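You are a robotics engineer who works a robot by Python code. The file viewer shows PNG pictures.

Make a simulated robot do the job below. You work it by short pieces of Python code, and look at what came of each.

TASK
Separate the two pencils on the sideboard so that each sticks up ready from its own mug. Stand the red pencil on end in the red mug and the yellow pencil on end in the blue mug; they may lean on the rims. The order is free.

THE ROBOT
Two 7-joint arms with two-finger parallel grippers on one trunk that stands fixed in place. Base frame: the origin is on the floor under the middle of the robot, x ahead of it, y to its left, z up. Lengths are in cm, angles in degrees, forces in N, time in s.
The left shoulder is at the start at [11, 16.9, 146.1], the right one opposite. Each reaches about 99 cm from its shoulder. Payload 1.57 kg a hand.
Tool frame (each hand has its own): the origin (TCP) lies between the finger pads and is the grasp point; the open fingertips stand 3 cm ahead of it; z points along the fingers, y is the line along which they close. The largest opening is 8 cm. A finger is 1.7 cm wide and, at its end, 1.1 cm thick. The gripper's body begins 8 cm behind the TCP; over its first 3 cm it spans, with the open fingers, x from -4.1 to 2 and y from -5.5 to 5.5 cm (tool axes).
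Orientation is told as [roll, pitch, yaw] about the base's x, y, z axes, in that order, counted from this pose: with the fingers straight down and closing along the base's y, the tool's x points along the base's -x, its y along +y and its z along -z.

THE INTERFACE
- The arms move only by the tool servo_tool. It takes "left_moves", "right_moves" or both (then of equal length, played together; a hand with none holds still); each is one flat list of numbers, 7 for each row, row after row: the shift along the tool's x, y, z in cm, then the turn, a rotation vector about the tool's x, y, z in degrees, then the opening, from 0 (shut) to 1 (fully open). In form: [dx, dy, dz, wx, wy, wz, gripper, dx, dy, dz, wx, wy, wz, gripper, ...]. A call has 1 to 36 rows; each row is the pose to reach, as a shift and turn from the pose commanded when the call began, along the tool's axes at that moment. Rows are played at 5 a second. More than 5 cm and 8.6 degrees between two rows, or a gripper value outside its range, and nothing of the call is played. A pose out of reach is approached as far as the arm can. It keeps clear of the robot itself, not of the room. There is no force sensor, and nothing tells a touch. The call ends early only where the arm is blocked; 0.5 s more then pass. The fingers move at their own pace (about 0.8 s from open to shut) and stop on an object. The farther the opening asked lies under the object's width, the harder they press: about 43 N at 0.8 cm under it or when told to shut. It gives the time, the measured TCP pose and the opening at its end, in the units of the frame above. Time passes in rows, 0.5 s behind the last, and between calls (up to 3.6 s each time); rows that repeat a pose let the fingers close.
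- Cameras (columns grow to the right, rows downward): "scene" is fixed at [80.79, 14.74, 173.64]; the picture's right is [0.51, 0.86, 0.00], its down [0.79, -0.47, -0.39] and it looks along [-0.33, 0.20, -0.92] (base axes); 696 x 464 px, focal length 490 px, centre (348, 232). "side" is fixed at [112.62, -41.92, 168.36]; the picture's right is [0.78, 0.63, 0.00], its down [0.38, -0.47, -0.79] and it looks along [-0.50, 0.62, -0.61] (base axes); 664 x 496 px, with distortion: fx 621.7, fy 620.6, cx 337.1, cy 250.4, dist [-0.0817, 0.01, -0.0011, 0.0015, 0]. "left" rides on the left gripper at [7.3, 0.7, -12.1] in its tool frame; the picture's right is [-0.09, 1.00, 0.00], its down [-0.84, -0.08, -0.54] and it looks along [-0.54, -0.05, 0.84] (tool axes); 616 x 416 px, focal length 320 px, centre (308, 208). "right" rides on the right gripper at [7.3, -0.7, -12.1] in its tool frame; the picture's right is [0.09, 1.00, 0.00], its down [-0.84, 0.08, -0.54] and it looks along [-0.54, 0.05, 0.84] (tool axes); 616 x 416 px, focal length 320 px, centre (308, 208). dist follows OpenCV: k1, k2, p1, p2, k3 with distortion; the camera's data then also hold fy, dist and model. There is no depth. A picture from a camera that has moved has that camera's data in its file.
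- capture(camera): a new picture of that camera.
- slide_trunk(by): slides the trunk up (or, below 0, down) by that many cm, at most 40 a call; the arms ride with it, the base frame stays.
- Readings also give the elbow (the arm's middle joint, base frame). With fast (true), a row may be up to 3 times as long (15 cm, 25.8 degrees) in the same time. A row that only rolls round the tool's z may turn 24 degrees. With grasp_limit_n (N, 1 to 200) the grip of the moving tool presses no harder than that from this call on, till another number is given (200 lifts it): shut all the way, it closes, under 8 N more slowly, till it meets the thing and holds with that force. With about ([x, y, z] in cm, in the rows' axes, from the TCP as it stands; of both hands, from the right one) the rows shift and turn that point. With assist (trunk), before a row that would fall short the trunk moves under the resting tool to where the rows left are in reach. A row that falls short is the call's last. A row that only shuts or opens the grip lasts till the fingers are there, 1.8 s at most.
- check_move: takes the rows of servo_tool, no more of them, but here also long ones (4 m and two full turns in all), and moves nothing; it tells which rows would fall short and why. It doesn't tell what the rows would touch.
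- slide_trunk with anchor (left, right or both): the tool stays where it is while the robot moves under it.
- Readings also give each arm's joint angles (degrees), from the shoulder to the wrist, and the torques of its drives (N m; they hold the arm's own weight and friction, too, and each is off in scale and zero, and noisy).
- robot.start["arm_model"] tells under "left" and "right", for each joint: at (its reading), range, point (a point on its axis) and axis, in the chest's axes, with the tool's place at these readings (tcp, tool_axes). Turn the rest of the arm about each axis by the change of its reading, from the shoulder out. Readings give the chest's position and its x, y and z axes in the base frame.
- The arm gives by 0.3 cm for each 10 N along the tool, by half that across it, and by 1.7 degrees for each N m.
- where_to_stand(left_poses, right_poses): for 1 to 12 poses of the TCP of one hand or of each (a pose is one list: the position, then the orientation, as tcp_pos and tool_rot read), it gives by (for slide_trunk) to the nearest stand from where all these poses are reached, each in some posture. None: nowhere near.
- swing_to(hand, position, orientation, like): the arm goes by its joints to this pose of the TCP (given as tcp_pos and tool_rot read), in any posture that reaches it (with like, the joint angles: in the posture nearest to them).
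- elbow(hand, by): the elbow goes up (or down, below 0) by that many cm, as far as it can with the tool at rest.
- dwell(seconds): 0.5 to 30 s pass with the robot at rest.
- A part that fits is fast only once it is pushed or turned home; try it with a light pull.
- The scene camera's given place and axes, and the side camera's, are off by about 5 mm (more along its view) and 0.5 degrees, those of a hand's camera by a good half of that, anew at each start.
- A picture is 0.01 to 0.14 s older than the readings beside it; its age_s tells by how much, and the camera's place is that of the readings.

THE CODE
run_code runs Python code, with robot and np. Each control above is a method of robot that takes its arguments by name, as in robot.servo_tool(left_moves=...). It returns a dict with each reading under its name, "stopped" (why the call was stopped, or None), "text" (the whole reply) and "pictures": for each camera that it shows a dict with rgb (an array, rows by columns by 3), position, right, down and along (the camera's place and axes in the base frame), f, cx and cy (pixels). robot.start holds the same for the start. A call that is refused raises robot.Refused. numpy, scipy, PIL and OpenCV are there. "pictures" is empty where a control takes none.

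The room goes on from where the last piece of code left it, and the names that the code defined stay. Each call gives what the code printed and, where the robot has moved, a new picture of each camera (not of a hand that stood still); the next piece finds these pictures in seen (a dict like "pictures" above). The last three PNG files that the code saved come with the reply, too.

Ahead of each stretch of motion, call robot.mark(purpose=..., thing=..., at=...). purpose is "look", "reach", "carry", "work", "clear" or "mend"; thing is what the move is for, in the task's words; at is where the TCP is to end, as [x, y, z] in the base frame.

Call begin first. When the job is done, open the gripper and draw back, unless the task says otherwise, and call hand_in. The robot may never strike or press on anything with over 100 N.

Request:
begin()

```text
The code runs in /workdir/runs/start0.
time: 0.0
left_tcp_pos: [49.04, 53.24, 115.97]
left_tool_rot: [-0.1, 0.0, 0.0]
left_opening: 7.99
left_joint angles: [-12.4, 33.9, 35.9, 6.4, -12.6, -39.5, -65.2]
left_joint torques: [-0.66, 9.23, -1.06, 3.31, -0.05, 0.02, 0.03]
left_elbow: [40.94, 35.95, 137.99]
right_tcp_pos: [65.37, 10.27, 113.84]
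right_tool_rot: [-0.1, 0.1, 0.0]
right_opening: 7.96
right_joint angles: [-7.6, 37.1, -12.9, -2.9, 9.0, -32.5, 33.2]
right_joint torques: [0.52, 14.88, 1.48, 2.49, -0.08, -0.33, -0.18]
right_elbow: [48.62, -0.29, 141.43]
trunk travel left (down, up): [-77.5, 11.5]
chest position: [0.48, 0.25, 137.52]
chest axes: [[1.0, 0.0002, -0.0032], [-0.0002, 1.0, -0.0013], [0.0032, 0.0013, 1.0]]
at 0 s; pictures: scene, right, left, side
```

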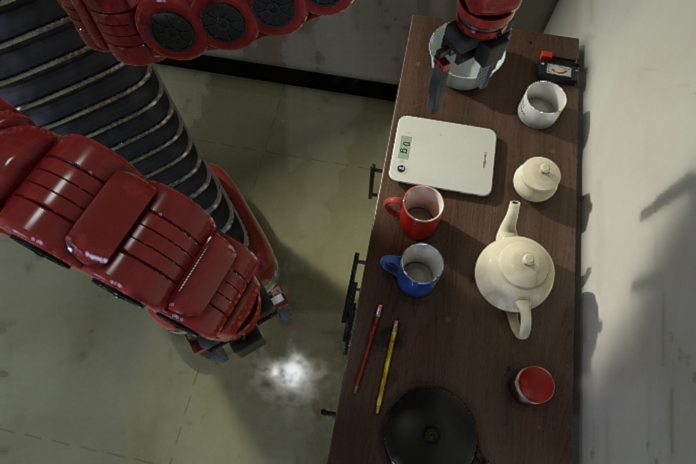

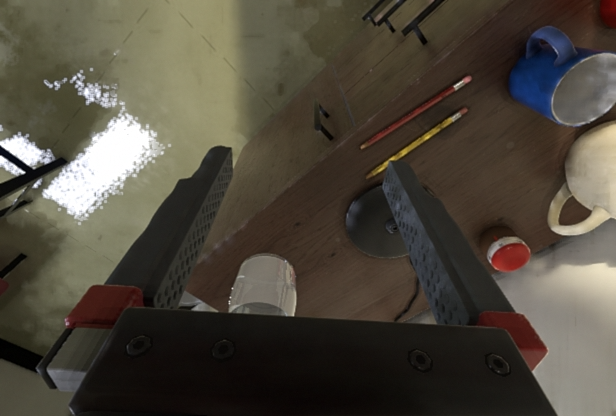

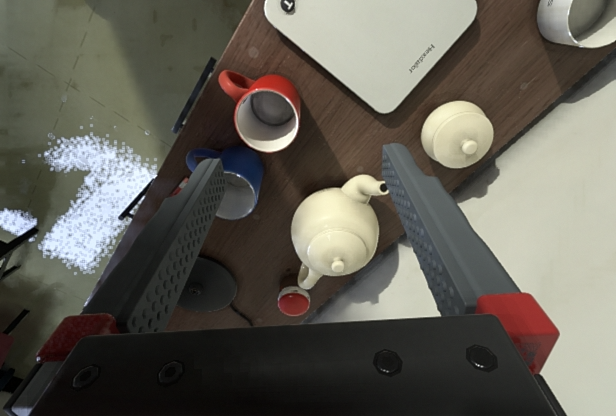

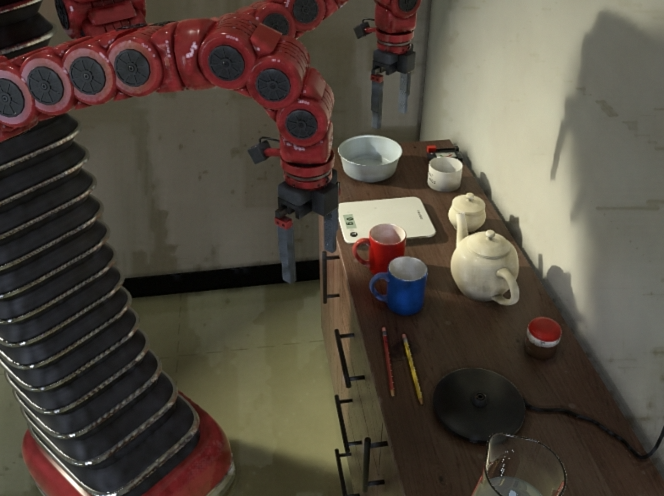

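```python
from PIL import Image
import cv2, json
S=robot.start
print(S.keys())
for k,p in S['pictures'].items():
    print(k,{a:(b if a!='rgb' else b.shape) for a,b in p.items()})
print(S['arm_model'])
def crop(p,box,s,name):
    im=Image.fromarray(p['rgb']).crop(box); im=im.resize((im.width*s,im.height*s),Image.BICUBIC); im.save(name)
crop(S['pictures']['scene'],(330,170,490,430),5,'a.png')
crop(S['pictures']['side'],(340,210,500,420),6,'b.png')
crop(S['pictures']['right'],(340,0,616,200),5,'c.png')
```

```text
dict_keys(['stopped', 'text', 'time', 'left_tcp_pos', 'left_tool_rot', 'left_opening', 'left_joint angles', 'left_joint torques', 'left_elbow', 'right_tcp_pos', 'right_tool_rot', 'right_opening', 'right_joint angles', 'right_joint torques', 'right_elbow', 'trunk travel left (down, up)', 'chest position', 'chest axes', 'pictures', 'arm_model'])
scene {'position': array([ 80.79,  14.74, 173.64]), 'right': array([0.5135, 0.8581, 0.    ]), 'down': array([ 0.7918, -0.4739, -0.3853]), 'along': array([-0.3306,  0.1978, -0.9228]), 'f': 490.2, 'cx': 348.0, 'cy': 232.0, 'age_s': 0.102, 'rgb': (464, 696, 3)}
right {'position': array([ 58.09,   9.52, 125.96]), 'right': array([-0.0899,  0.9959, -0.0034]), 'down': array([0.837 , 0.0774, 0.5417]), 'along': array([ 0.5397,  0.046 , -0.8405]), 'f': 320.3, 'cx': 308.0, 'cy': 208.0, 'age_s': 0.035, 'rgb': (416, 616, 3)}
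left {'position': array([ 41.74,  54.12, 128.16]), 'right': array([ 0.0916,  0.9958, -0.0014]), 'down': array([ 0.8382, -0.0762,  0.5399]), 'along': array([ 0.5376, -0.0507, -0.8417]), 'f': 320.3, 'cx': 308.0, 'cy': 208.0, 'age_s': 0.042, 'rgb': (416, 616, 3)}
side {'position': array([112.62, -41.92, 168.36]), 'right': array([0.7779, 0.6283, 0.    ]), 'down': array([ 0.3828, -0.474 , -0.7929]), 'along': array([-0.4982,  0.6169, -0.6093]), 'f': 621.7, 'cx': 337.1, 'cy': 250.4, 'fy': 620.6, 'dist': array([-0.0817,  0.01  , -0.0011,  0.0015,  0.    ]), 'model': 'radial', 'age_s': 0.069, 'rgb': (496, 664, 3)}
{'left': {'at': [-12.45, 33.91, 35.94, 6.36, -12.59, -39.49, -65.16], 'range': [[-141.0, 141.0], [-24.0, 37.0], [-36.0, 36.0], [-17.0, 37.0], [-164.0, 164.0], [-39.0, 39.0], [-172.0, 172.0]], 'point': [[10.53, 16.75, 8.61], [18.92, 14.93, -6.82], [29.6, 16.02, -4.66], [40.15, 35.62, 0.53], [42.26, 40.21, 3.3], [48.2, 53.02, 0.4], [48.24, 53.03, -5.6]], 'axis': [[-0.0032, -0.0013, 1.0], [-0.6467, -2.9295, -0.0059], [-0.4031, 0.0851, 1.9571], [3.3643, -2.0179, 0.7807], [-0.3666, -0.797, -0.48], [2.7226, -1.26, 0.0124], [-0.0052, -0.0015, 1.0]], 'slides': [False, False, False, False, False, False, False], 'tcp': [48.32, 53.05, -21.1], 'tool_axes': [[-1.0, -0.0001, -0.0052], [-0.0001, 1.0, 0.0015], [0.0052, 0.0015, -1.0]]}, 'right': {'at': [-7.6, 37.08, -12.92, -2.88, 9.04, -32.53, 33.23], 'range': [[-141.0, 141.0], [-24.0, 37.0], [-36.0, 36.0], [-17.0, 37.0], [-164.0, 164.0], [-39.0, 39.0], [-172.0, 172.0]], 'point': [[10.53, -17.13, 8.57], [19.5, -15.91, -6.07], [29.83, -13.24, -1.91], [48.17, -0.71, 4.03], [52.95, 2.41, 4.81], [64.48, 9.91, -1.69], [64.51, 9.91, -7.69]], 'axis': [[0.0032, 0.0013, -1.0], [0.397, -2.9736, -0.0026], [0.7244, 0.0983, -1.8616], [2.0854, -3.3539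, 0.6343], [0.8295, 0.5416, 0.1365], [1.639, -2.5127, 0.0087], [0.0053, 0.0, -1.0]], 'slides': [False, False, False, False, False, False, False], 'tcp': [64.59, 9.91, -23.19], 'tool_axes': [[-1.0, 0.002, -0.0053], [0.002, 1.0, 0.0], [0.0053, 0.0, -1.0]]}}
at 0 s; pictures: a.png, b.png, c.png
```

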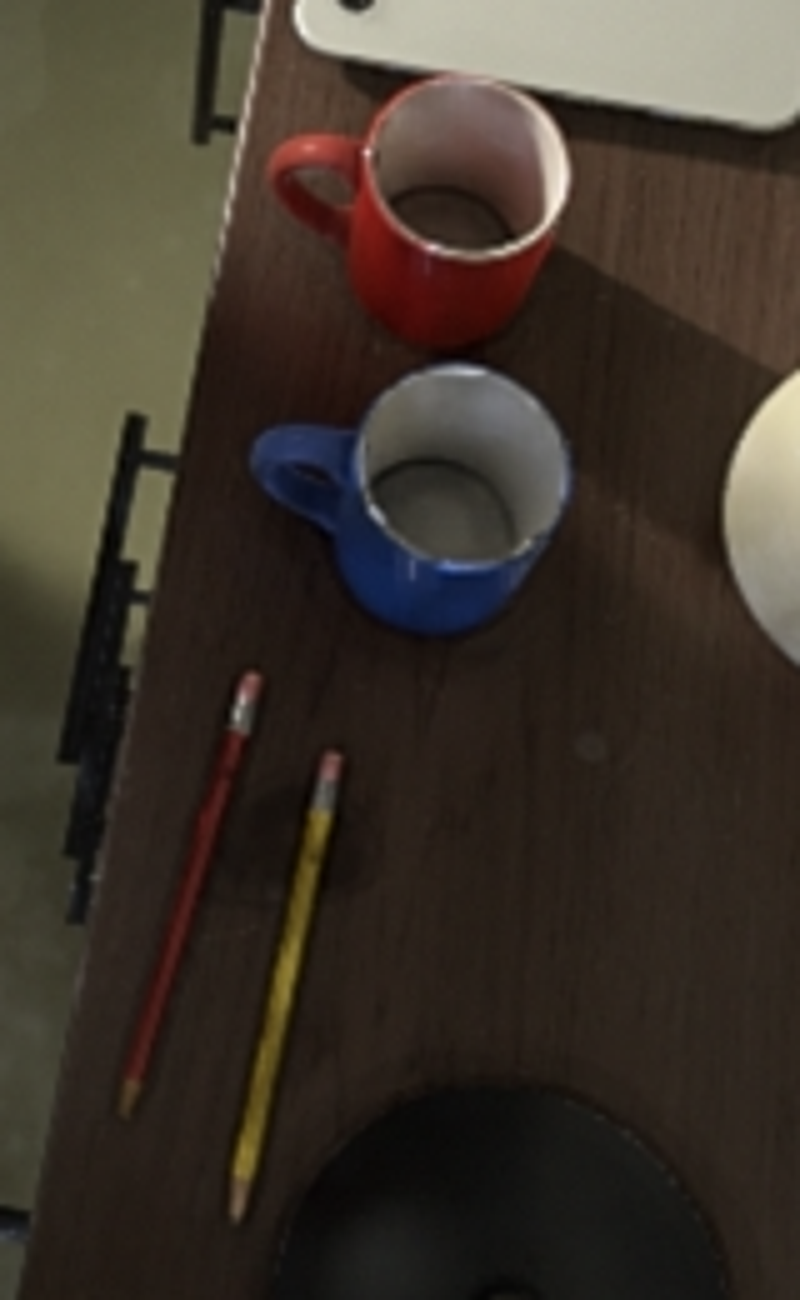

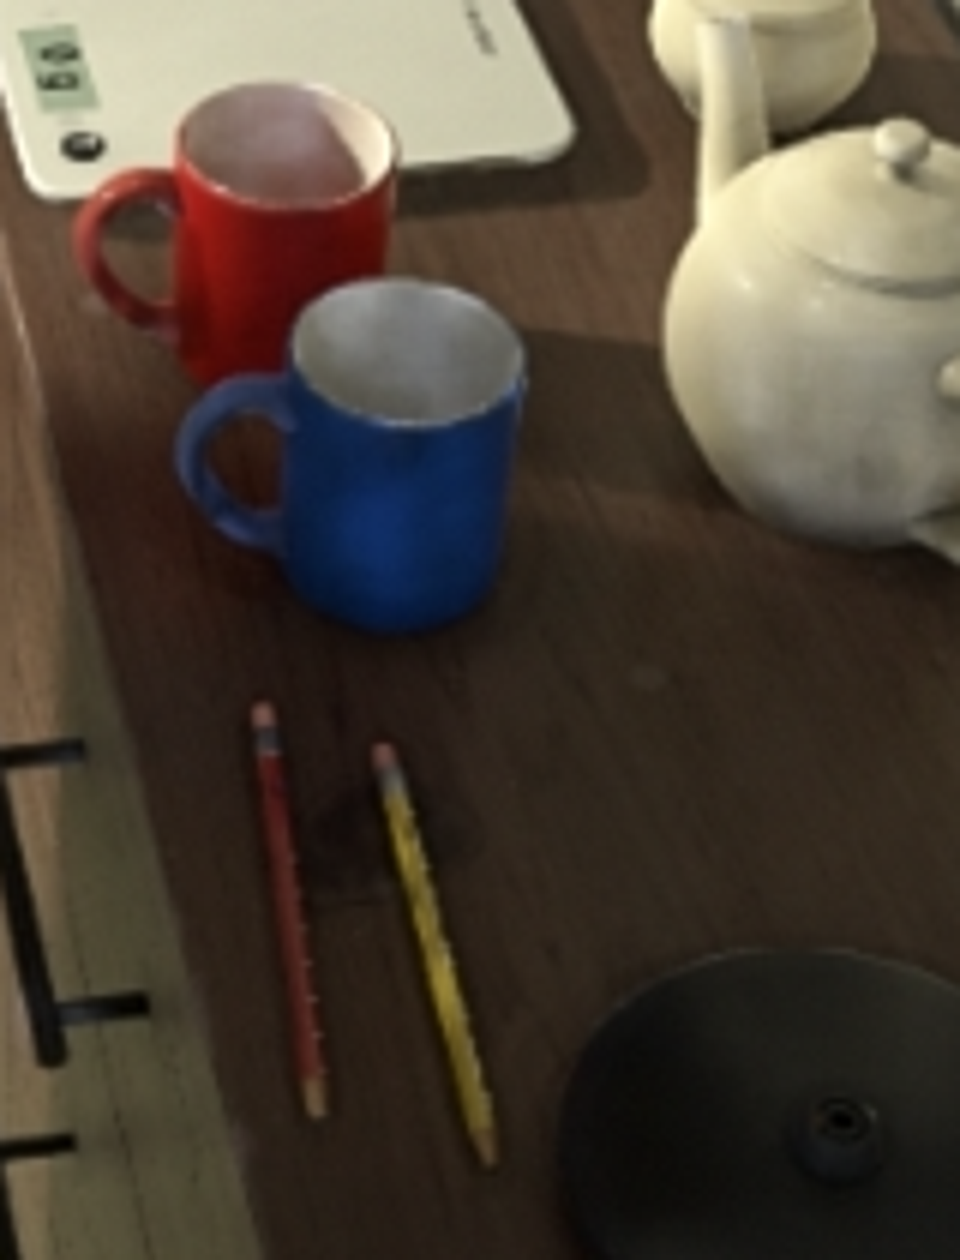

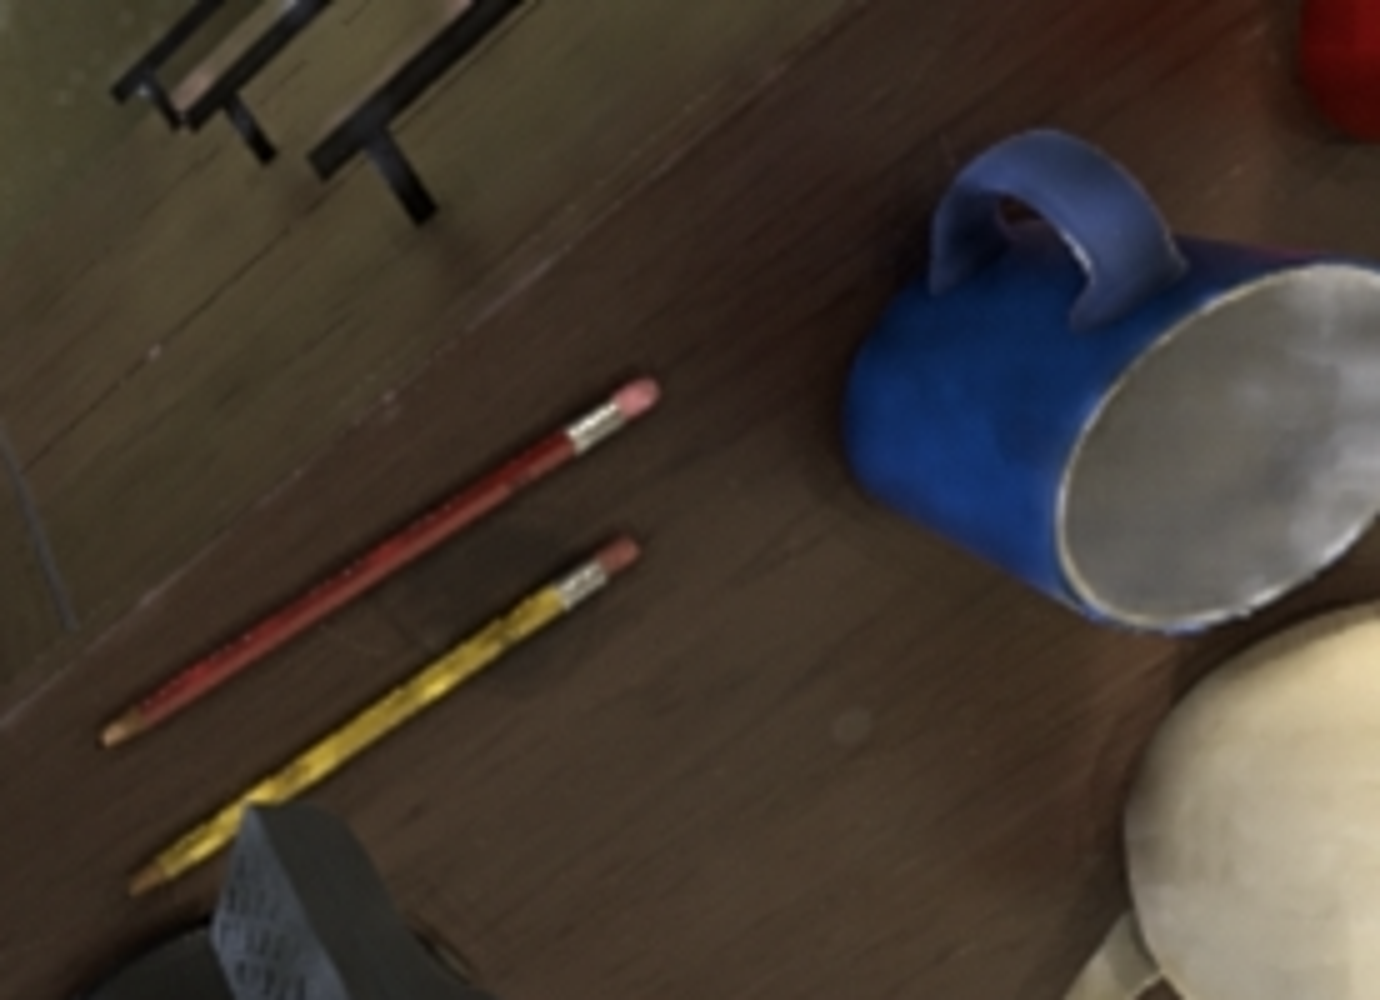

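```python
from scipy.spatial.transform import Rotation as Rot
from scipy.optimize import least_squares
np.set_printoptions(precision=2,suppress=True,linewidth=150)
def ray(p,u,v):
    fy=p.get('fy',p['f'])
    if 'dist' in p:
        K=np.array([[p['f'],0,p['cx']],[0,fy,p['cy']],[0,0,1]])
        x,y=cv2.undistortPoints(np.array([[[u,v]]],float),K,np.array(p['dist']))[0,0]
    else: x,y=(u-p['cx'])/p['f'],(v-p['cy'])/fy
    d=x*np.array(p['right'])+y*np.array(p['down'])+np.array(p['along'])
    return np.array(p['position']),d/np.linalg.norm(d)
def proj(p,P):
    P=np.atleast_2d(np.array(P,float))-p['position']
    z=P@p['along'];x=P@p['right']/z;y=P@p['down']/z
    if 'dist' in p:
        k1,k2,p1,p2,k3=p['dist'];r2=x*x+y*y;a=1+k1*r2+k2*r2**2+k3*r2**3
        x,y=x*a+2*p1*x*y+p2*(r2+2*x*x), y*a+p1*(r2+2*y*y)+2*p2*x*y
    return np.c_[p['cx']+p['f']*x,p['cy']+p.get('fy',p['f'])*y]
def tri(obs):
    A=np.zeros((3,3));b=np.zeros(3);rs=[ray(*o) for o in obs]
    for o,d in rs:
        M=np.eye(3)-np.outer(d,d);A+=M;b+=M@o
    X=np.linalg.solve(A,b)
    return X,np.array([np.linalg.norm(np.cross(X-o,d)) for o,d in rs])
def onz(p,u,v,z):
    o,d=ray(p,u,v);return o+d*(z-o[2])/d[2]
P0=S['pictures']
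sc=lambda x,y:(P0['scene'],330+x/5,170+y/5)
sd=lambda x,y:(P0['side'],340+x/6,210+y/6)
rt=lambda x,y:(P0['right'],340+x/5,y/5)
pts={'red_er':[sc(252,672),sd(262,703),rt(658,387)],
'red_tip':[sc(126,1117),sd(318,1118),rt(102,743)],
'yel_er':[sc(333,752),sd(383,744),rt(638,545)],
'yel_tip':[sc(236,1222),sd(490,1166),rt(130,890)],
'spot':[sc(590,747),sd(648,675),rt(852,727)],
'blue_rim':[sc(464,464),sd(408,352)],
'red_rim':[sc(467,167),sd(287,145),(P0['left'],267,121)]}
for k,o in pts.items():
    print(k,*tri(o), [tri([o[i],o[j]])[0] for i in range(len(o)) for j in range(i)])
crop(P0['left'],(160,40,340,240),6,'a.png')
```

```text
red_er [64.34 31.87 81.67] [0.45 0.4  0.52] [array([64.17, 32.24, 81.51]), array([64.2 , 31.76, 81.5 ]), array([64.6 , 31.6 , 81.88])]
red_tip [75.58 19.23 81.31] [0.4  0.26 0.48] [array([75.43, 19.63, 80.91]), array([75.45, 19.12, 81.44]), array([75.74, 18.97, 81.5 ])]
yel_er [68.44 32.9  81.5 ] [0.39 0.41 0.51] [array([68.33, 33.23, 81.43]), array([68.31, 32.8 , 81.29]), array([68.65, 32.69, 81.65])]
yel_tip [80.49 20.89 81.2 ] [0.22 0.3  0.37] [array([80.48, 21.12, 81.15]), array([80.41, 20.8 , 81.08]), array([80.59, 20.78, 81.28])]
spot [73.25 41.59 80.84] [0.41 0.48 0.56] [array([73.17, 41.87, 80.93]), array([73.13, 41.49, 80.56]), array([73.47, 41.42, 80.93])]
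blue_rim [63.23 41.19 90.29] [0.29 0.29] [array([63.23, 41.19, 90.29])]
red_rim [53.34 48.1  90.22] [0.28 0.4  0.15] [array([53.61, 47.83, 90.65]), array([53.19, 47.99, 90.05]), array([53.4 , 48.23, 90.22])]
at 0 s; pictures: a.png
```

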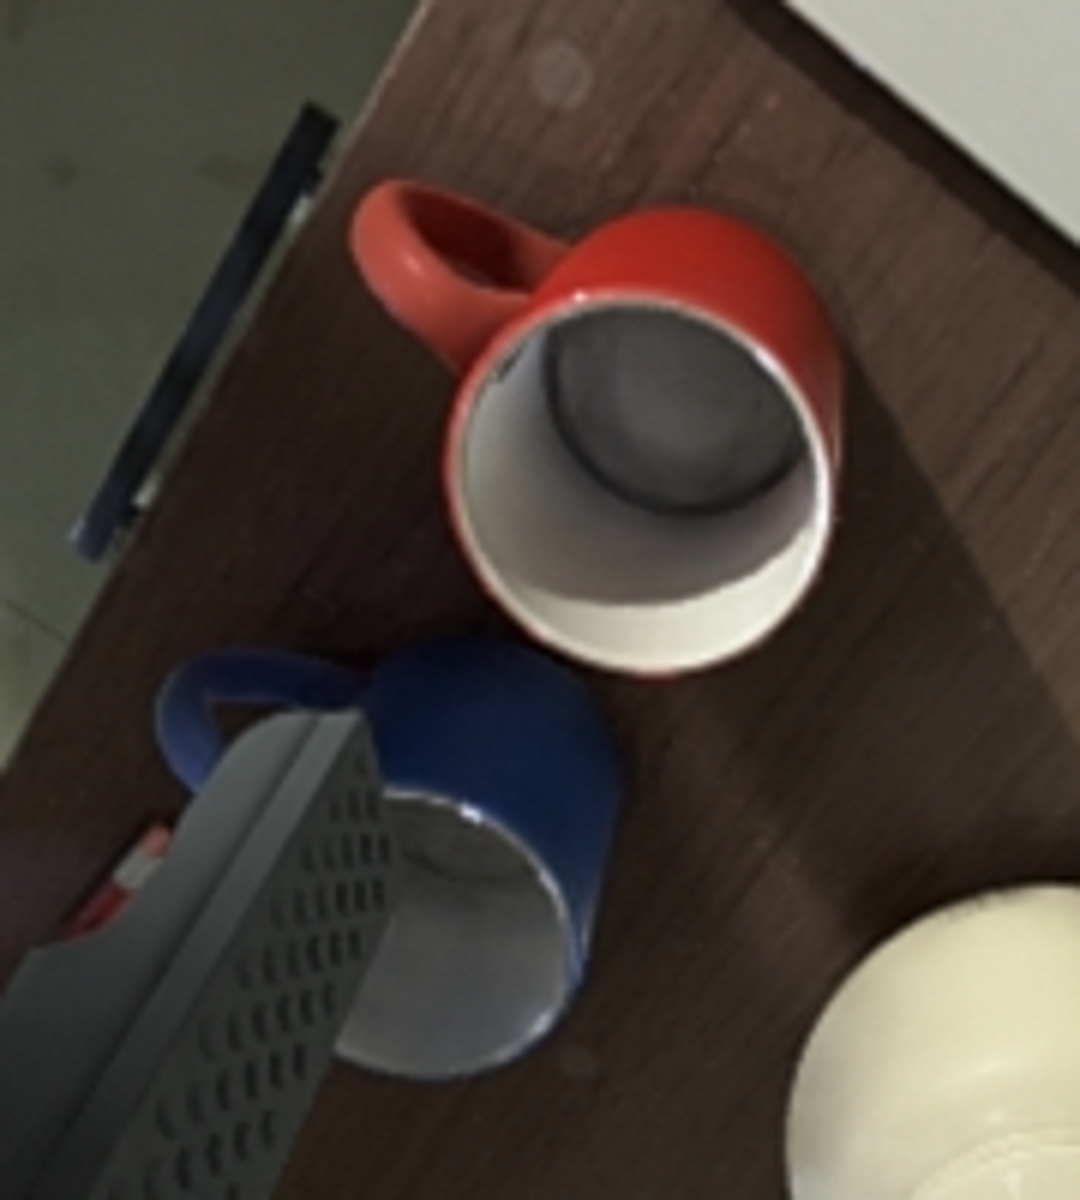

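```python
R0=np.diag([-1.,1,-1])
def rpy2R(r): return Rot.from_euler('xyz',r,degrees=True).as_matrix()@R0
def R2rpy(R): return Rot.from_matrix(R@R0.T).as_euler('xyz',degrees=True)
CH=np.array(S['chest position']);CA=np.array(S['chest axes']).T
def fk(hand,q,dz=0,pts=False):
    m=S['arm_model'][hand];R=np.eye(3);t=np.zeros(3);J=[]
    for i in range(7):
        p=np.array(m['point'][i]);a=np.array(m['axis'][i])
        J.append(R@p+t)
        Ri=Rot.from_rotvec(a*np.radians(q[i]-m['at'][i])).as_matrix()
        t=t+R@(p-Ri@p);R=R@Ri
    P=CH+[0,0,dz]+CA@(R@np.array(m['tcp'])+t);RR=CA@R@np.array(m['tool_axes']).T
    if pts: return P,RR,np.array([CH+[0,0,dz]+CA@j for j in J])
    return P,RR
def ik(hand,P,R,q0,dz=0,w=0.02):
    m=S['arm_model'][hand];rg=np.array(m['range']);g=np.linalg.norm(m['axis'],axis=1)
    def f(q):
        p,r=fk(hand,q,dz)
        return np.r_[p-P,np.degrees(Rot.from_matrix(r@R.T).as_rotvec())*.5,w*0.1*g*(q-q0)]
    s=least_squares(f,np.clip(q0,rg[:,0]+.01,rg[:,1]-.01),bounds=(rg[:,0],rg[:,1]))
    return s.x,np.linalg.norm(s.fun[:6])
qL=np.array(S['left_joint angles'])
print(fk('left',qL,pts=True)); print(fk('right',S['right_joint angles'],pts=True))
Z=np.array([0,0,1.])
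def hv(h): return np.array([np.cos(np.radians(h)),np.sin(np.radians(h)),0])
def toolR(h,tilt,side=1):
    # fingers lean by tilt toward heading h; side=+1: camera on the heading side
    t=np.radians(tilt);z=-Z*np.cos(t)+hv(h)*np.sin(t);x=side*(hv(h)*np.cos(t)+Z*np.sin(t))
    return np.c_[x,np.cross(z,x),z]
for side in (1,-1):
  for tau in (0,15,30):
    for nm,G,h in (('red',[67.2,28.5,81.4],131.6),('yel',[71.6,29.7,81.4],135)):
        R=toolR(h,-tau,side);P=np.array(G)-2.7*R[:,2]
        q,e=ik('left',P,R,qL);print(side,tau,nm,q,round(e,2),fk('left',q,pts=True)[2][[3,5]].ravel())
```

```text
(array([ 48.75,  53.34, 116.25]), array([[-1.,  0.,  0.],
       [ 0.,  1.,  0.],
       [-0.,  0., -1.]]), array([[ 11.03,  17.01, 146.07],
       [ 19.38,  15.18, 130.62],
       [ 30.06,  16.29, 132.74],
       [ 40.64,  35.89, 137.87],
       [ 42.75,  40.47, 140.64],
       [ 48.68,  53.29, 137.75],
       [ 48.71,  53.31, 131.75]]))
(array([ 65.04,  10.11, 114.14]), array([[-1.,  0.,  0.],
       [ 0.,  1., -0.],
       [-0., -0., -1.]]), array([[ 11.04, -16.87, 146.08],
       [ 19.96, -15.66, 131.41],
       [ 30.3 , -12.99, 135.54],
       [ 48.66,  -0.46, 141.43],
       [ 53.45,   2.66, 142.19],
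       [ 64.96,  10.13, 135.64],
       [ 64.98,  10.13, 129.64]]))
1 0 red [  1.29  18.48   5.09   8.85   5.66 -29.75 -58.  ] 1.84 [ 48.4   25.23 115.25  65.12  28.07 106.3 ]
1 0 yel [  1.59  18.95   5.09   8.86   5.29 -29.01 -54.9 ] 5.25 [ 48.73  25.43 115.97  65.64  28.43 107.45]
1 15 red [  8.06  17.9    5.96   8.46  20.83 -27.33 -67.52] 0.2 [ 46.49  30.15 114.44  62.83  33.11 104.85]
1 15 yel [  7.63  18.38   5.76   8.53  19.27 -26.49 -62.93] 3.36 [ 47.03  29.79 115.15  63.62  32.77 106.  ]
1 30 red [ 14.01  16.66   7.59   7.59  39.83 -25.14 -81.8 ] 0.02 [ 43.34  34.65 112.83  59.14  37.54 102.37]
1 30 yel [ 13.88  17.29   6.56   7.78  36.38 -24.03 -75.47] 2.81 [ 44.28  33.98 113.62  60.43  36.69 103.64]
-1 0 red [  1.28  18.48   5.1    8.85   5.67 -29.75 121.99] 1.84 [ 48.4   25.23 115.25  65.12  28.07 106.3 ]
-1 0 yel [  1.58  18.95   5.1    8.86   5.3  -29.01 125.09] 5.25 [ 48.73  25.43 115.97  65.64  28.43 107.45]
-1 15 red [  7.89  17.93   6.08   8.37  20.98 -27.27 112.35] 0.19 [ 46.53  30.14 114.5   62.83  33.11 104.85]
-1 15 yel [  7.62  18.38   5.77   8.53  19.28 -26.49 117.06] 3.35 [ 47.03  29.79 115.15  63.62  32.77 106.  ]
-1 30 red [ 13.23  16.99   8.15   6.76  40.73 -24.64  96.44] 0.04 [ 43.68  34.66 113.37  59.12  37.53 102.37]
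-1 30 yel [ 13.86  17.29   6.57   7.76  36.4  -24.02 104.5 ] 2.8 [ 44.28  33.98 113.62  60.43  36.69 103.64]
at 0 s; pictures: none, as the robot has not moved
```

```python
crop(P0['side'],(230,90,370,300),6,'a.png')
crop(P0['side'],(340,0,450,140),7,'b.png')
im=(np.clip((P0['left']['rgb']/255.)**0.7,0,1)*255).astype(np.uint8)
crop({'rgb':im},(140,120,480,340),4,'c.png')
```

```text
at 0 s; pictures: a.png, b.png, c.png
```

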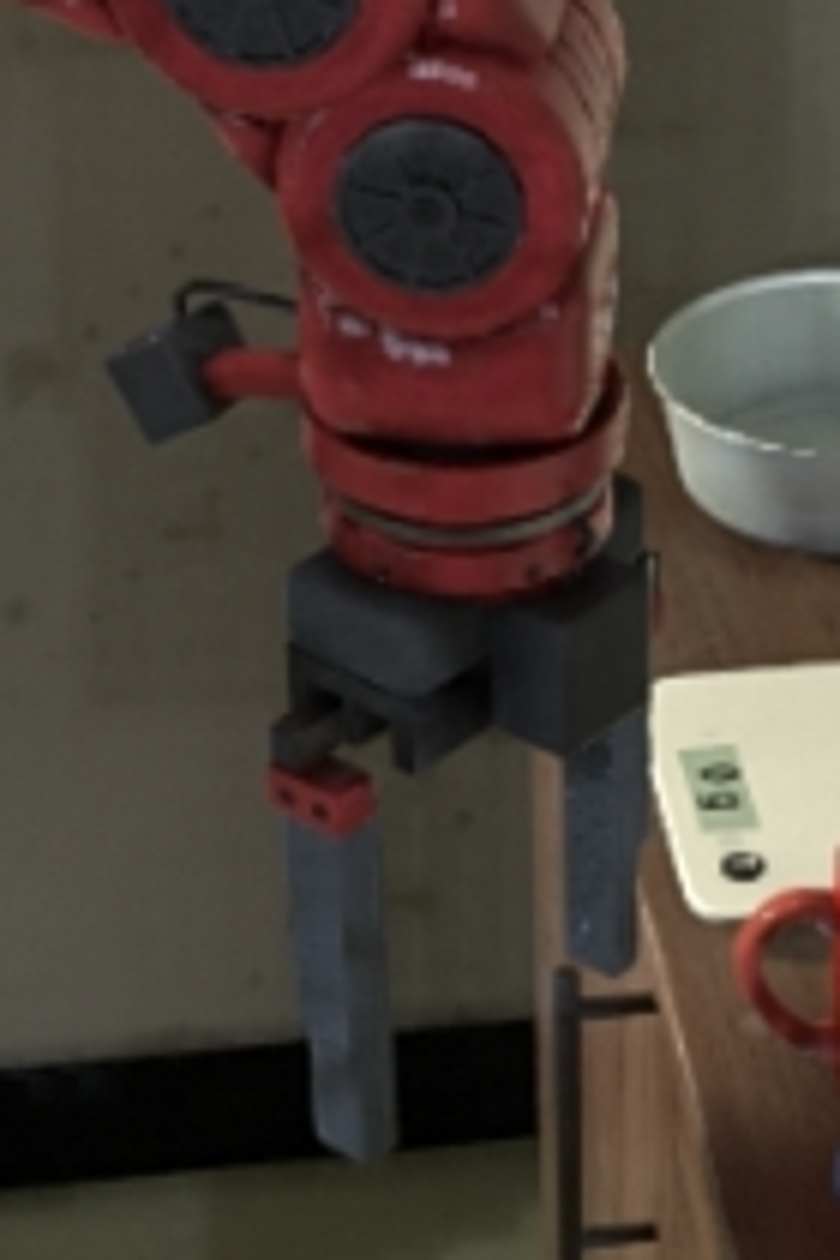

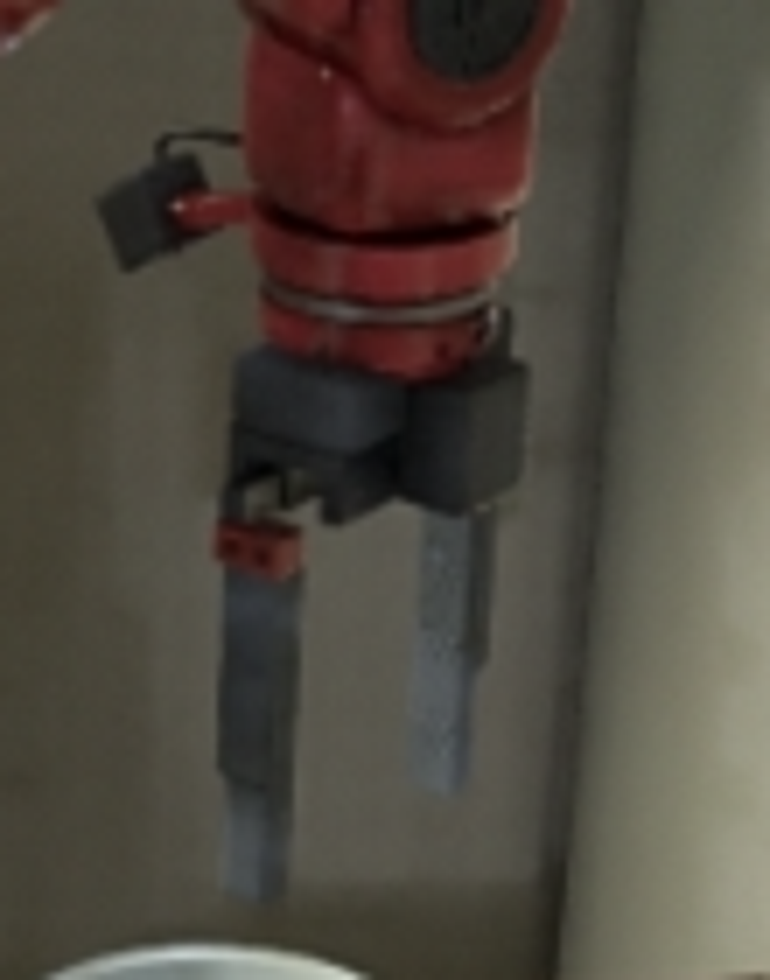

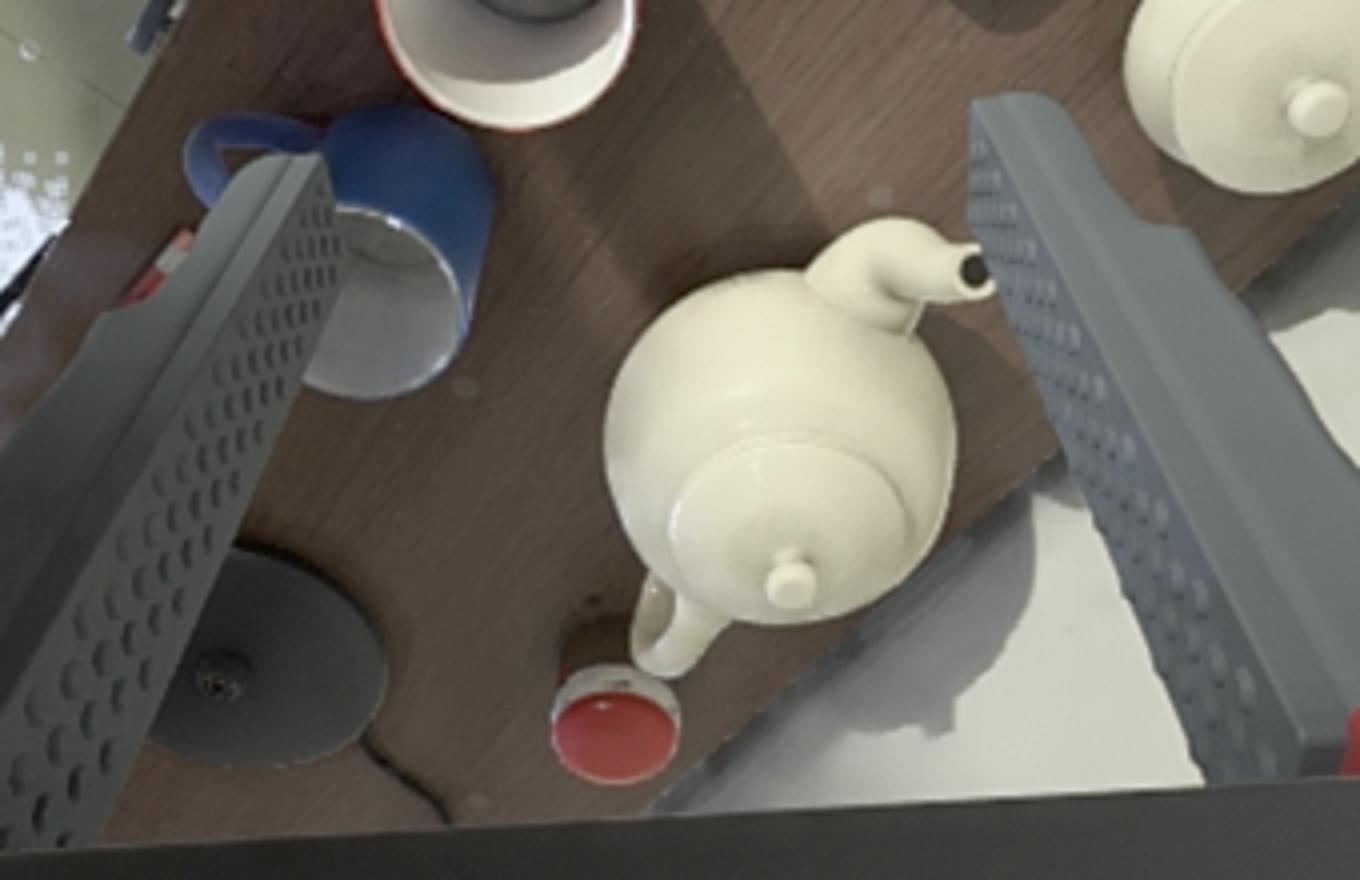

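```python
def pose(G,h,tilt,g=2.7):
    R=toolR(h,tilt,1);return np.array(G,float)-g*R[:,2],R
def L(P,R): return [float(x) for x in np.r_[P,R2rpy(R)]]
keys=[pose([67.5,28.2,81.4],131.6,0),pose([71.9,29.4,81.4],135,0),pose([71.9,29.4,100],100,0),pose([54,49,105],65,72),pose([54,49,93.5],65,72),pose([64,42,105],55,72),pose([64,42,93.5],55,72)]
print(robot.where_to_stand(left_poses=[L(*k) for k in keys])['text'])
print(proj(P0['side'],P0['right']['position'])*6-np.array([230,90])*6)
def segd(a,b,c,d):
    t=np.linspace(0,1,25)[:,None];A=a+(b-a)*t;B=c+(d-c)*t
    return np.linalg.norm(A[:,None]-B[None],axis=2).min()
def chain(hand,q,dz):
    P,R,J=fk(hand,q,dz,True);return [J[2],J[3],J[4],J[5],J[6],P-8*R[:,2],P+3*R[:,2]]
def ss(t): t=np.clip(t,0,1);return t*t*(3-2*t)
for dz in (-14,-18):
  cr=chain('right',S['right_joint angles'],dz)
  for nm,G0,h0,G1,h1 in (('red',[67.5,28.2,81.4],131.6,[54,49,105],65),('yel',[71.9,29.4,81.4],135,[64,42,105],55)):
    q=qL.copy();print(dz,nm)
    for t in np.linspace(0,1,9):
        G=np.array(G0)+(np.array(G1)-G0)*np.array([ss((t-.2)/.8),ss((t-.2)/.8),ss(t/.8)])
        P,R=pose(G,h0+(h1-h0)*ss((t-.1)/.6),72*ss((t-.25)/.75))
        q,e=ik('left',P,R,q,dz);c=chain('left',q,dz)
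        print(round(t,2),q,round(e,2),c[1],c[3],round(min(segd(c[i],c[i+1],cr[j],cr[j+1]) for i in range(6) for j in range(6)),1))
    q,e=ik('left',P-[0,0,11.5],R,q,dz);print('down',q,round(e,2),chain('left',q,dz)[1])
```

```text
by: None
[[199.42 452.26]]
-14 red
0.0 [-21.35  24.17  22.19   5.41  12.28 -32.91 -68.2 ] 0.0 [ 50.58  22.12 112.26] [ 67.5   28.21 105.6 ] 16.2
0.12 [-22.8   24.86  23.24   5.26  11.3  -33.37 -69.38] 0.0 [ 50.53  21.81 113.38] [ 67.5   28.21 107.15] 16.0
0.25 [-25.68  26.59  25.41   5.22   8.16 -34.75 -81.47] 0.0 [ 50.24  21.3  115.97] [ 67.34  28.44 111.07] 16.0
0.38 [ -31.09   28.75   28.47    5.71   -2.17  -36.52 -104.07] 0.0 [ 49.47  19.85 118.92] [ 66.33  28.56 116.19] 15.6
0.5 [ -45.83   31.59   36.      5.66  -20.35  -34.12 -130.74] 0.0 [ 46.63  15.98 121.84] [ 62.18  27.11 120.46] 14.5
0.62 [ -49.84   37.     36.      1.29  -47.43  -26.22 -135.68] 3.99 [ 45.09  15.13 126.39] [ 59.63  26.64 121.51] 14.3
0.75 [-49.36  37.    36.    -8.03 -84.63 -18.01 -89.66] 7.2 [ 45.11  15.42 126.39] [ 56.65  26.42 115.75] 13.5
0.88 [ -44.21   37.     36.    -17.   -120.69  -22.05  -41.89] 7.89 [ 45.11  18.48 126.39] [ 54.57  26.93 112.  ] 16.3
1.0 [ -43.6    36.01   36.    -17.   -122.48  -22.65  -38.15] 8.57 [ 45.45  18.51 125.6 ] [ 54.52  27.57 111.35] 16.6
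down [ -62.97   11.59   36.    -17.   -128.32   -9.25   29.43] 4.29 [ 42.94   9.09 104.5 ]
-14 yel
0.0 [  1.45  23.8    5.3    8.87   3.47 -35.06 -55.5 ] 1.66 [ 51.45  25.57 109.82] [ 69.9   29.   105.86] 17.7
0.12 [  1.49  24.36   5.28   8.88   3.19 -35.71 -55.99] 1.42 [ 51.63  25.59 110.76] [ 70.18  29.05 107.34] 17.7
0.25 [  1.64  25.77   5.26   8.88   2.47 -37.31 -68.45] 0.93 [ 51.96  25.69 113.16] [ 70.68  29.31 111.15] 17.8
0.38 [  0.83  27.86   4.59   8.42  -4.84 -39.   -92.19] 0.19 [ 52.36  24.59 116.73] [ 71.08  28.69 116.19] 16.6
0.5 [  24.46   32.35  -15.38    2.69  -15.32  -34.55 -102.14] 0.0 [ 48.67  25.19 124.04] [ 67.49  25.89 120.46] 15.4
0.62 [  46.     36.31  -31.59   -0.08  -17.92  -29.63 -105.45] 0.0 [ 41.69  24.67 126.88] [ 60.14  24.17 121.69] 14.8
0.75 [ 46.48  37.   -36.    -4.1  -33.88 -25.29 -91.05] 2.62 [ 40.26  21.56 126.39] [ 57.61  22.98 118.36] 14.8
0.88 [ 33.11  37.   -35.8  -17.   -63.61 -18.46 -37.42] 0.98 [ 40.6   14.79 126.44] [ 52.36  22.84 113.61] 16.4
1.0 [ 33.52  36.39 -36.   -17.   -66.34 -20.12 -35.1 ] 1.49 [ 40.79  15.06 125.91] [ 52.52  22.79 112.86] 16.7
down [ 39.75  27.25 -36.   -17.   -88.91 -26.53 -20.24] 0.3 [ 42.8   19.94 117.88]
-18 red
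0.0 [-24.52  26.03  24.42   5.1    9.15 -34.11 -70.14] 0.0 [ 50.44  21.41 111.12] [ 67.5   28.21 105.6 ] 15.9
0.12 [-25.39  26.74  24.97   5.12   7.7  -34.67 -71.02] 0.0 [ 50.36  21.19 112.13] [ 67.5   28.21 107.15] 15.8
0.25 [-26.96  28.56  25.96   5.32   3.6  -36.19 -82.55] 0.0 [ 50.09  20.85 114.56] [ 67.34  28.44 111.07] 15.8
0.38 [ -30.68   30.95   27.42    5.8    -8.24  -37.84 -105.09] 0.0 [ 49.44  19.59 117.57] [ 66.33  28.56 116.19] 15.5
0.5 [ -45.2    32.55   34.78    7.68  -24.52  -36.98 -133.96] 0.0 [ 46.85  15.71 118.81] [ 62.18  27.11 120.46] 14.2
0.62 [ -51.53   37.     36.      5.82  -46.26  -30.75 -147.58] 3.8 [ 45.02  14.13 122.39] [ 59.35  26.87 122.74] 14.1
0.75 [ -51.87   37.     36.      2.35  -61.21  -24.31 -134.12] 8.14 [ 45.01  13.93 122.39] [ 58.87  26.94 119.94] 13.4
0.88 [ -44.62   37.     36.    -17.   -122.95  -23.2   -40.55] 9.57 [ 45.12  18.24 122.39] [ 54.94  26.62 108.21] 16.1
1.0 [ -43.46   37.     36.    -17.   -124.68  -24.04  -39.58] 9.55 [ 45.09  18.93 122.39] [ 54.97  27.5  108.37] 16.7
down [-76.17   0.07  36.   -12.7  -67.69   2.22  -8.56] 0.0 [38.09 10.92 95.25]
-18 yel
0.0 [  1.44  25.24   5.31   8.87   2.77 -36.7  -55.75] 1.11 [ 51.87  25.58 108.26] [ 70.54  29.13 105.71] 17.6
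0.12 [  1.49  25.8    5.26   8.88   2.46 -37.32 -56.22] 0.97 [ 51.99  25.58 109.21] [ 70.72  29.17 107.22] 17.6
0.25 [  1.63  27.23   5.21   8.89   1.68 -38.83 -68.69] 0.71 [ 52.14  25.65 111.66] [ 70.94  29.37 111.09] 17.7
0.38 [  0.67  30.11   4.53   6.83  -6.06 -39.   -92.57] 0.39 [ 52.15  24.43 116.59] [ 70.84  28.64 116.15] 16.6
0.5 [  16.06   35.     -9.29    0.3   -13.77  -33.71 -105.36] 0.0 [ 48.85  23.95 124.51] [ 67.49  25.89 120.46] 15.8
0.62 [  48.18   37.    -31.75    2.5   -15.88  -32.87 -109.99] 0.0 [ 41.09  25.42 123.5 ] [ 60.14  24.17 121.69] 15.4
0.75 [  50.6    37.    -36.      0.9   -30.83  -30.18 -104.55] 3.43 [ 39.85  23.65 122.39] [ 58.8   23.23 119.46] 14.6
0.88 [ 28.24  37.   -31.98 -17.   -65.89 -19.48 -39.31] 3.83 [ 42.06  14.53 123.44] [ 54.1   22.43 110.78] 14.9
1.0 [ 33.45  37.   -36.   -17.   -67.08 -20.5  -35.37] 2.75 [ 40.53  14.86 122.39] [ 52.71  22.76 109.87] 16.5
down [ 36.67  30.37 -36.   -17.   -80.76 -24.33 -23.94] 1.14 [ 42.56  17.97 116.75]
at 0 s; pictures: scene, side
```

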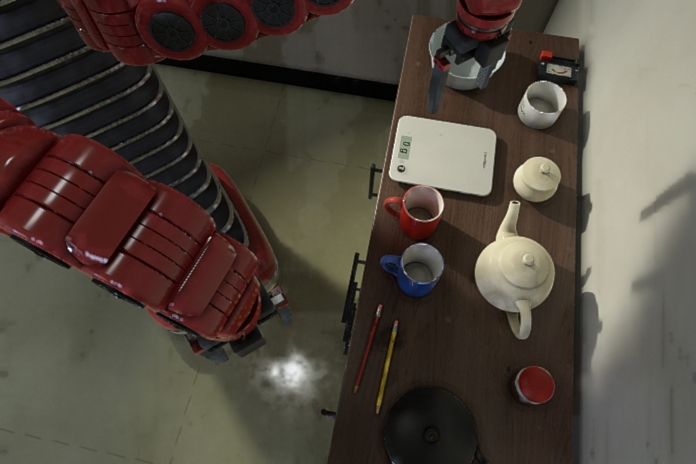

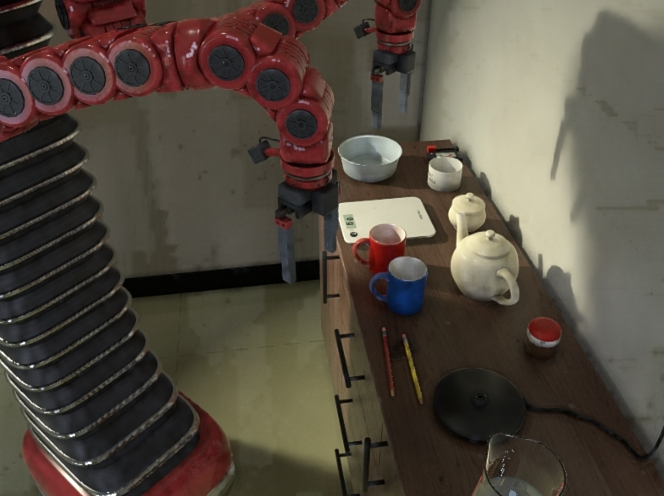

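```python
import time
mL=S['arm_model']['left'];RG=np.array(mL['range']);GN=np.linalg.norm(mL['axis'],axis=1)
AX=np.array(mL['axis'])/GN[:,None];PT=np.array(mL['point']);AT=np.array(mL['at'])
KS=[np.array([[0,-a[2],a[1]],[a[2],0,-a[0]],[-a[1],a[0],0]]) for a in AX];K2=[k@k for k in KS]
TC=np.array(mL['tcp']);TA=np.array(mL['tool_axes']).T
def fkj(q,dz):
    R=CA.copy();t=CH+[0,0,dz];th=np.radians((q-AT)*GN);ps=np.zeros((7,3));ax=np.zeros((7,3))
    for i in range(7):
        ps[i]=R@PT[i]+t;ax[i]=R@AX[i]
        R=R@(np.eye(3)+np.sin(th[i])*KS[i]+(1-np.cos(th[i]))*K2[i]);t=ps[i]-R@PT[i]
    P=R@TC+t
    J=np.vstack([np.cross(ax,P-ps).T*np.pi/180*GN,ax.T*GN*.4])
    return P,R@TA,J,ps
def ik2(P,R,q0,dz,mar=0,it=60):
    q=np.array(q0,float);lo=RG[:,0]+mar/GN;hi=RG[:,1]-mar/GN;q=np.clip(q,lo,hi)
    for _ in range(it):
        p,r,J,ps=fkj(q,dz);E=R@r.T
        e=np.r_[P-p,np.degrees(cv2.Rodrigues(E)[0].ravel())*.4]
        n=np.linalg.norm(e)
        if n<.02:break
        if n>5:e=e*5/n
        W=1/GN
        for k in range(3):
            Jw=J*W;dq=W*(Jw.T@np.linalg.solve(Jw@Jw.T+.002*np.eye(6),e))
            bad=((q<=lo+1e-6)&(dq<0))|((q>=hi-1e-6)&(dq>0))
            if not bad.any():break
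            W=W*~bad
        m=np.abs(dq*GN).max()
        if m>15:dq*=15/m
        q=np.clip(q+dq,lo,hi)
    return q,n,ps
seeds=[np.array(s,float) for s in ([35,25,-25,8,0,-28,-60],[-20,25,25,8,0,-28,-60],[5,18,5,8,10,-28,-60],[60,20,-30,15,-30,-20,-100],[-30,20,30,15,0,-20,-130])]
def best(P,R,dz,mar=3):
    return min((ik2(P,R,s,dz,mar) for s in seeds),key=lambda r:round(r[1],1))
t0=time.time()
print('grasp')
for dz in (0,-4,-8,-12,-16):
    print(dz,[[round(best(*pose(G,h,-tau),dz)[1],1) for tau in (0,10,15,20)] for G,h in (([67,28.9,81.4],131.6),([71.3,30.05,81.4],135))])
print('release')
for dz in (0,-4,-8,-12):
  for tilt in (50,60):
    for nm,M in (('red',[53.3,48.1]),('blue',[63.2,41.2])):
        print(dz,tilt,nm,[[round(best(*pose(np.r_[M,z]+2*hv(h),h,tilt),dz)[1],1) for z in (105,94.5)] for h in (30,50,70,90,110)])
print(time.time()-t0)
```

```text
grasp
0 [[np.float64(1.6), np.float64(0.5), np.float64(0.1), np.float64(0.0)], [np.float64(4.8), np.float64(3.5), np.float64(3.1), np.float64(2.9)]]
-4 [[np.float64(0.3), np.float64(0.0), np.float64(0.0), np.float64(0.0)], [np.float64(3.5), np.float64(2.1), np.float64(1.6), np.float64(1.2)]]
-8 [[np.float64(0.0), np.float64(0.0), np.float64(0.0), np.float64(0.0)], [np.float64(2.4), np.float64(1.0), np.float64(0.4), np.float64(0.0)]]
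-12 [[np.float64(0.0), np.float64(0.0), np.float64(0.0), np.float64(0.0)], [np.float64(1.5), np.float64(0.1), np.float64(0.0), np.float64(0.0)]]
-16 [[np.float64(0.0), np.float64(0.0), np.float64(0.0), np.float64(0.0)], [np.float64(0.9), np.float64(0.0), np.float64(0.0), np.float64(0.0)]]
release
0 50 red [[np.float64(0.4), np.float64(0.0)], [np.float64(1.6), np.float64(0.0)], [np.float64(0.3), np.float64(0.0)], [np.float64(0.0), np.float64(0.0)], [np.float64(0.0), np.float64(0.0)]]
0 50 blue [[np.float64(0.0), np.float64(0.0)], [np.float64(0.0), np.float64(0.0)], [np.float64(0.0), np.float64(0.0)], [np.float64(0.0), np.float64(0.0)], [np.float64(0.0), np.float64(1.5)]]
0 60 red [[np.float64(1.3), np.float64(0.0)], [np.float64(0.0), np.float64(0.0)], [np.float64(0.0), np.float64(0.0)], [np.float64(0.0), np.float64(0.0)], [np.float64(0.0), np.float64(0.0)]]
0 60 blue [[np.float64(0.0), np.float64(0.0)], [np.float64(0.0), np.float64(0.0)], [np.float64(0.0), np.float64(0.0)], [np.float64(0.0), np.float64(0.0)], [np.float64(0.4), np.float64(3.4)]]
-4 50 red [[np.float64(0.8), np.float64(0.0)], [np.float64(3.3), np.float64(0.0)], [np.float64(0.8), np.float64(0.0)], [np.float64(0.0), np.float64(0.0)], [np.float64(0.0), np.float64(0.0)]]
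-4 50 blue [[np.float64(0.0), np.float64(0.0)], [np.float64(0.0), np.float64(0.0)], [np.float64(0.0), np.float64(0.0)], [np.float64(0.0), np.float64(0.0)], [np.float64(0.0), np.float64(0.5)]]
-4 60 red [[np.float64(1.3), np.float64(0.0)], [np.float64(3.3), np.float64(0.0)], [np.float64(0.5), np.float64(0.0)], [np.float64(0.0), np.float64(0.0)], [np.float64(0.0), np.float64(0.0)]]
-4 60 blue [[np.float64(0.0), np.float64(0.0)], [np.float64(1.3), np.float64(0.0)], [np.float64(0.0), np.float64(0.0)], [np.float64(0.0), np.float64(0.0)], [np.float64(0.0), np.float64(1.8)]]
-8 50 red [[np.float64(0.5), np.float64(0.0)], [np.float64(4.7), np.float64(0.4)], [np.float64(1.7), np.float64(0.0)], [np.float64(0.0), np.float64(0.0)], [np.float64(0.0), np.float64(0.0)]]
-8 50 blue [[np.float64(0.7), np.float64(0.0)], [np.float64(1.3), np.float64(0.0)], [np.float64(0.0), np.float64(0.0)], [np.float64(0.0), np.float64(0.0)], [np.float64(0.0), np.float64(0.0)]]
-8 60 red [[np.float64(3.3), np.float64(0.0)], [np.float64(4.9), np.float64(0.0)], [np.float64(1.3), np.float64(0.0)], [np.float64(0.0), np.float64(0.0)], [np.float64(0.0), np.float64(0.0)]]
-8 60 blue [[np.float64(0.0), np.float64(0.0)], [np.float64(1.5), np.float64(0.0)], [np.float64(0.0), np.float64(0.0)], [np.float64(0.0), np.float64(0.0)], [np.float64(0.0), np.float64(0.9)]]
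-12 50 red [[np.float64(0.7), np.float64(0.6)], [np.float64(5.9), np.float64(2.3)], [np.float64(2.1), np.float64(0.6)], [np.float64(0.0), np.float64(0.0)], [np.float64(0.0), np.float64(0.0)]]
-12 50 blue [[np.float64(2.2), np.float64(0.0)], [np.float64(2.2), np.float64(0.0)], [np.float64(0.0), np.float64(0.0)], [np.float64(0.0), np.float64(0.0)], [np.float64(0.0), np.float64(0.0)]]
-12 60 red [[np.float64(2.9), np.float64(2.3)], [np.float64(6.0), np.float64(0.0)], [np.float64(1.9), np.float64(0.0)], [np.float64(0.0), np.float64(0.0)], [np.float64(0.0), np.float64(0.0)]]
-12 60 blue [[np.float64(0.8), np.float64(0.0)], [np.float64(2.5), np.float64(0.7)], [np.float64(0.0), np.float64(0.0)], [np.float64(0.0), np.float64(0.0)], [np.float64(0.0), np.float64(0.1)]]
11.43387770652771
at 0 s; pictures: none, as the robot has not moved
```

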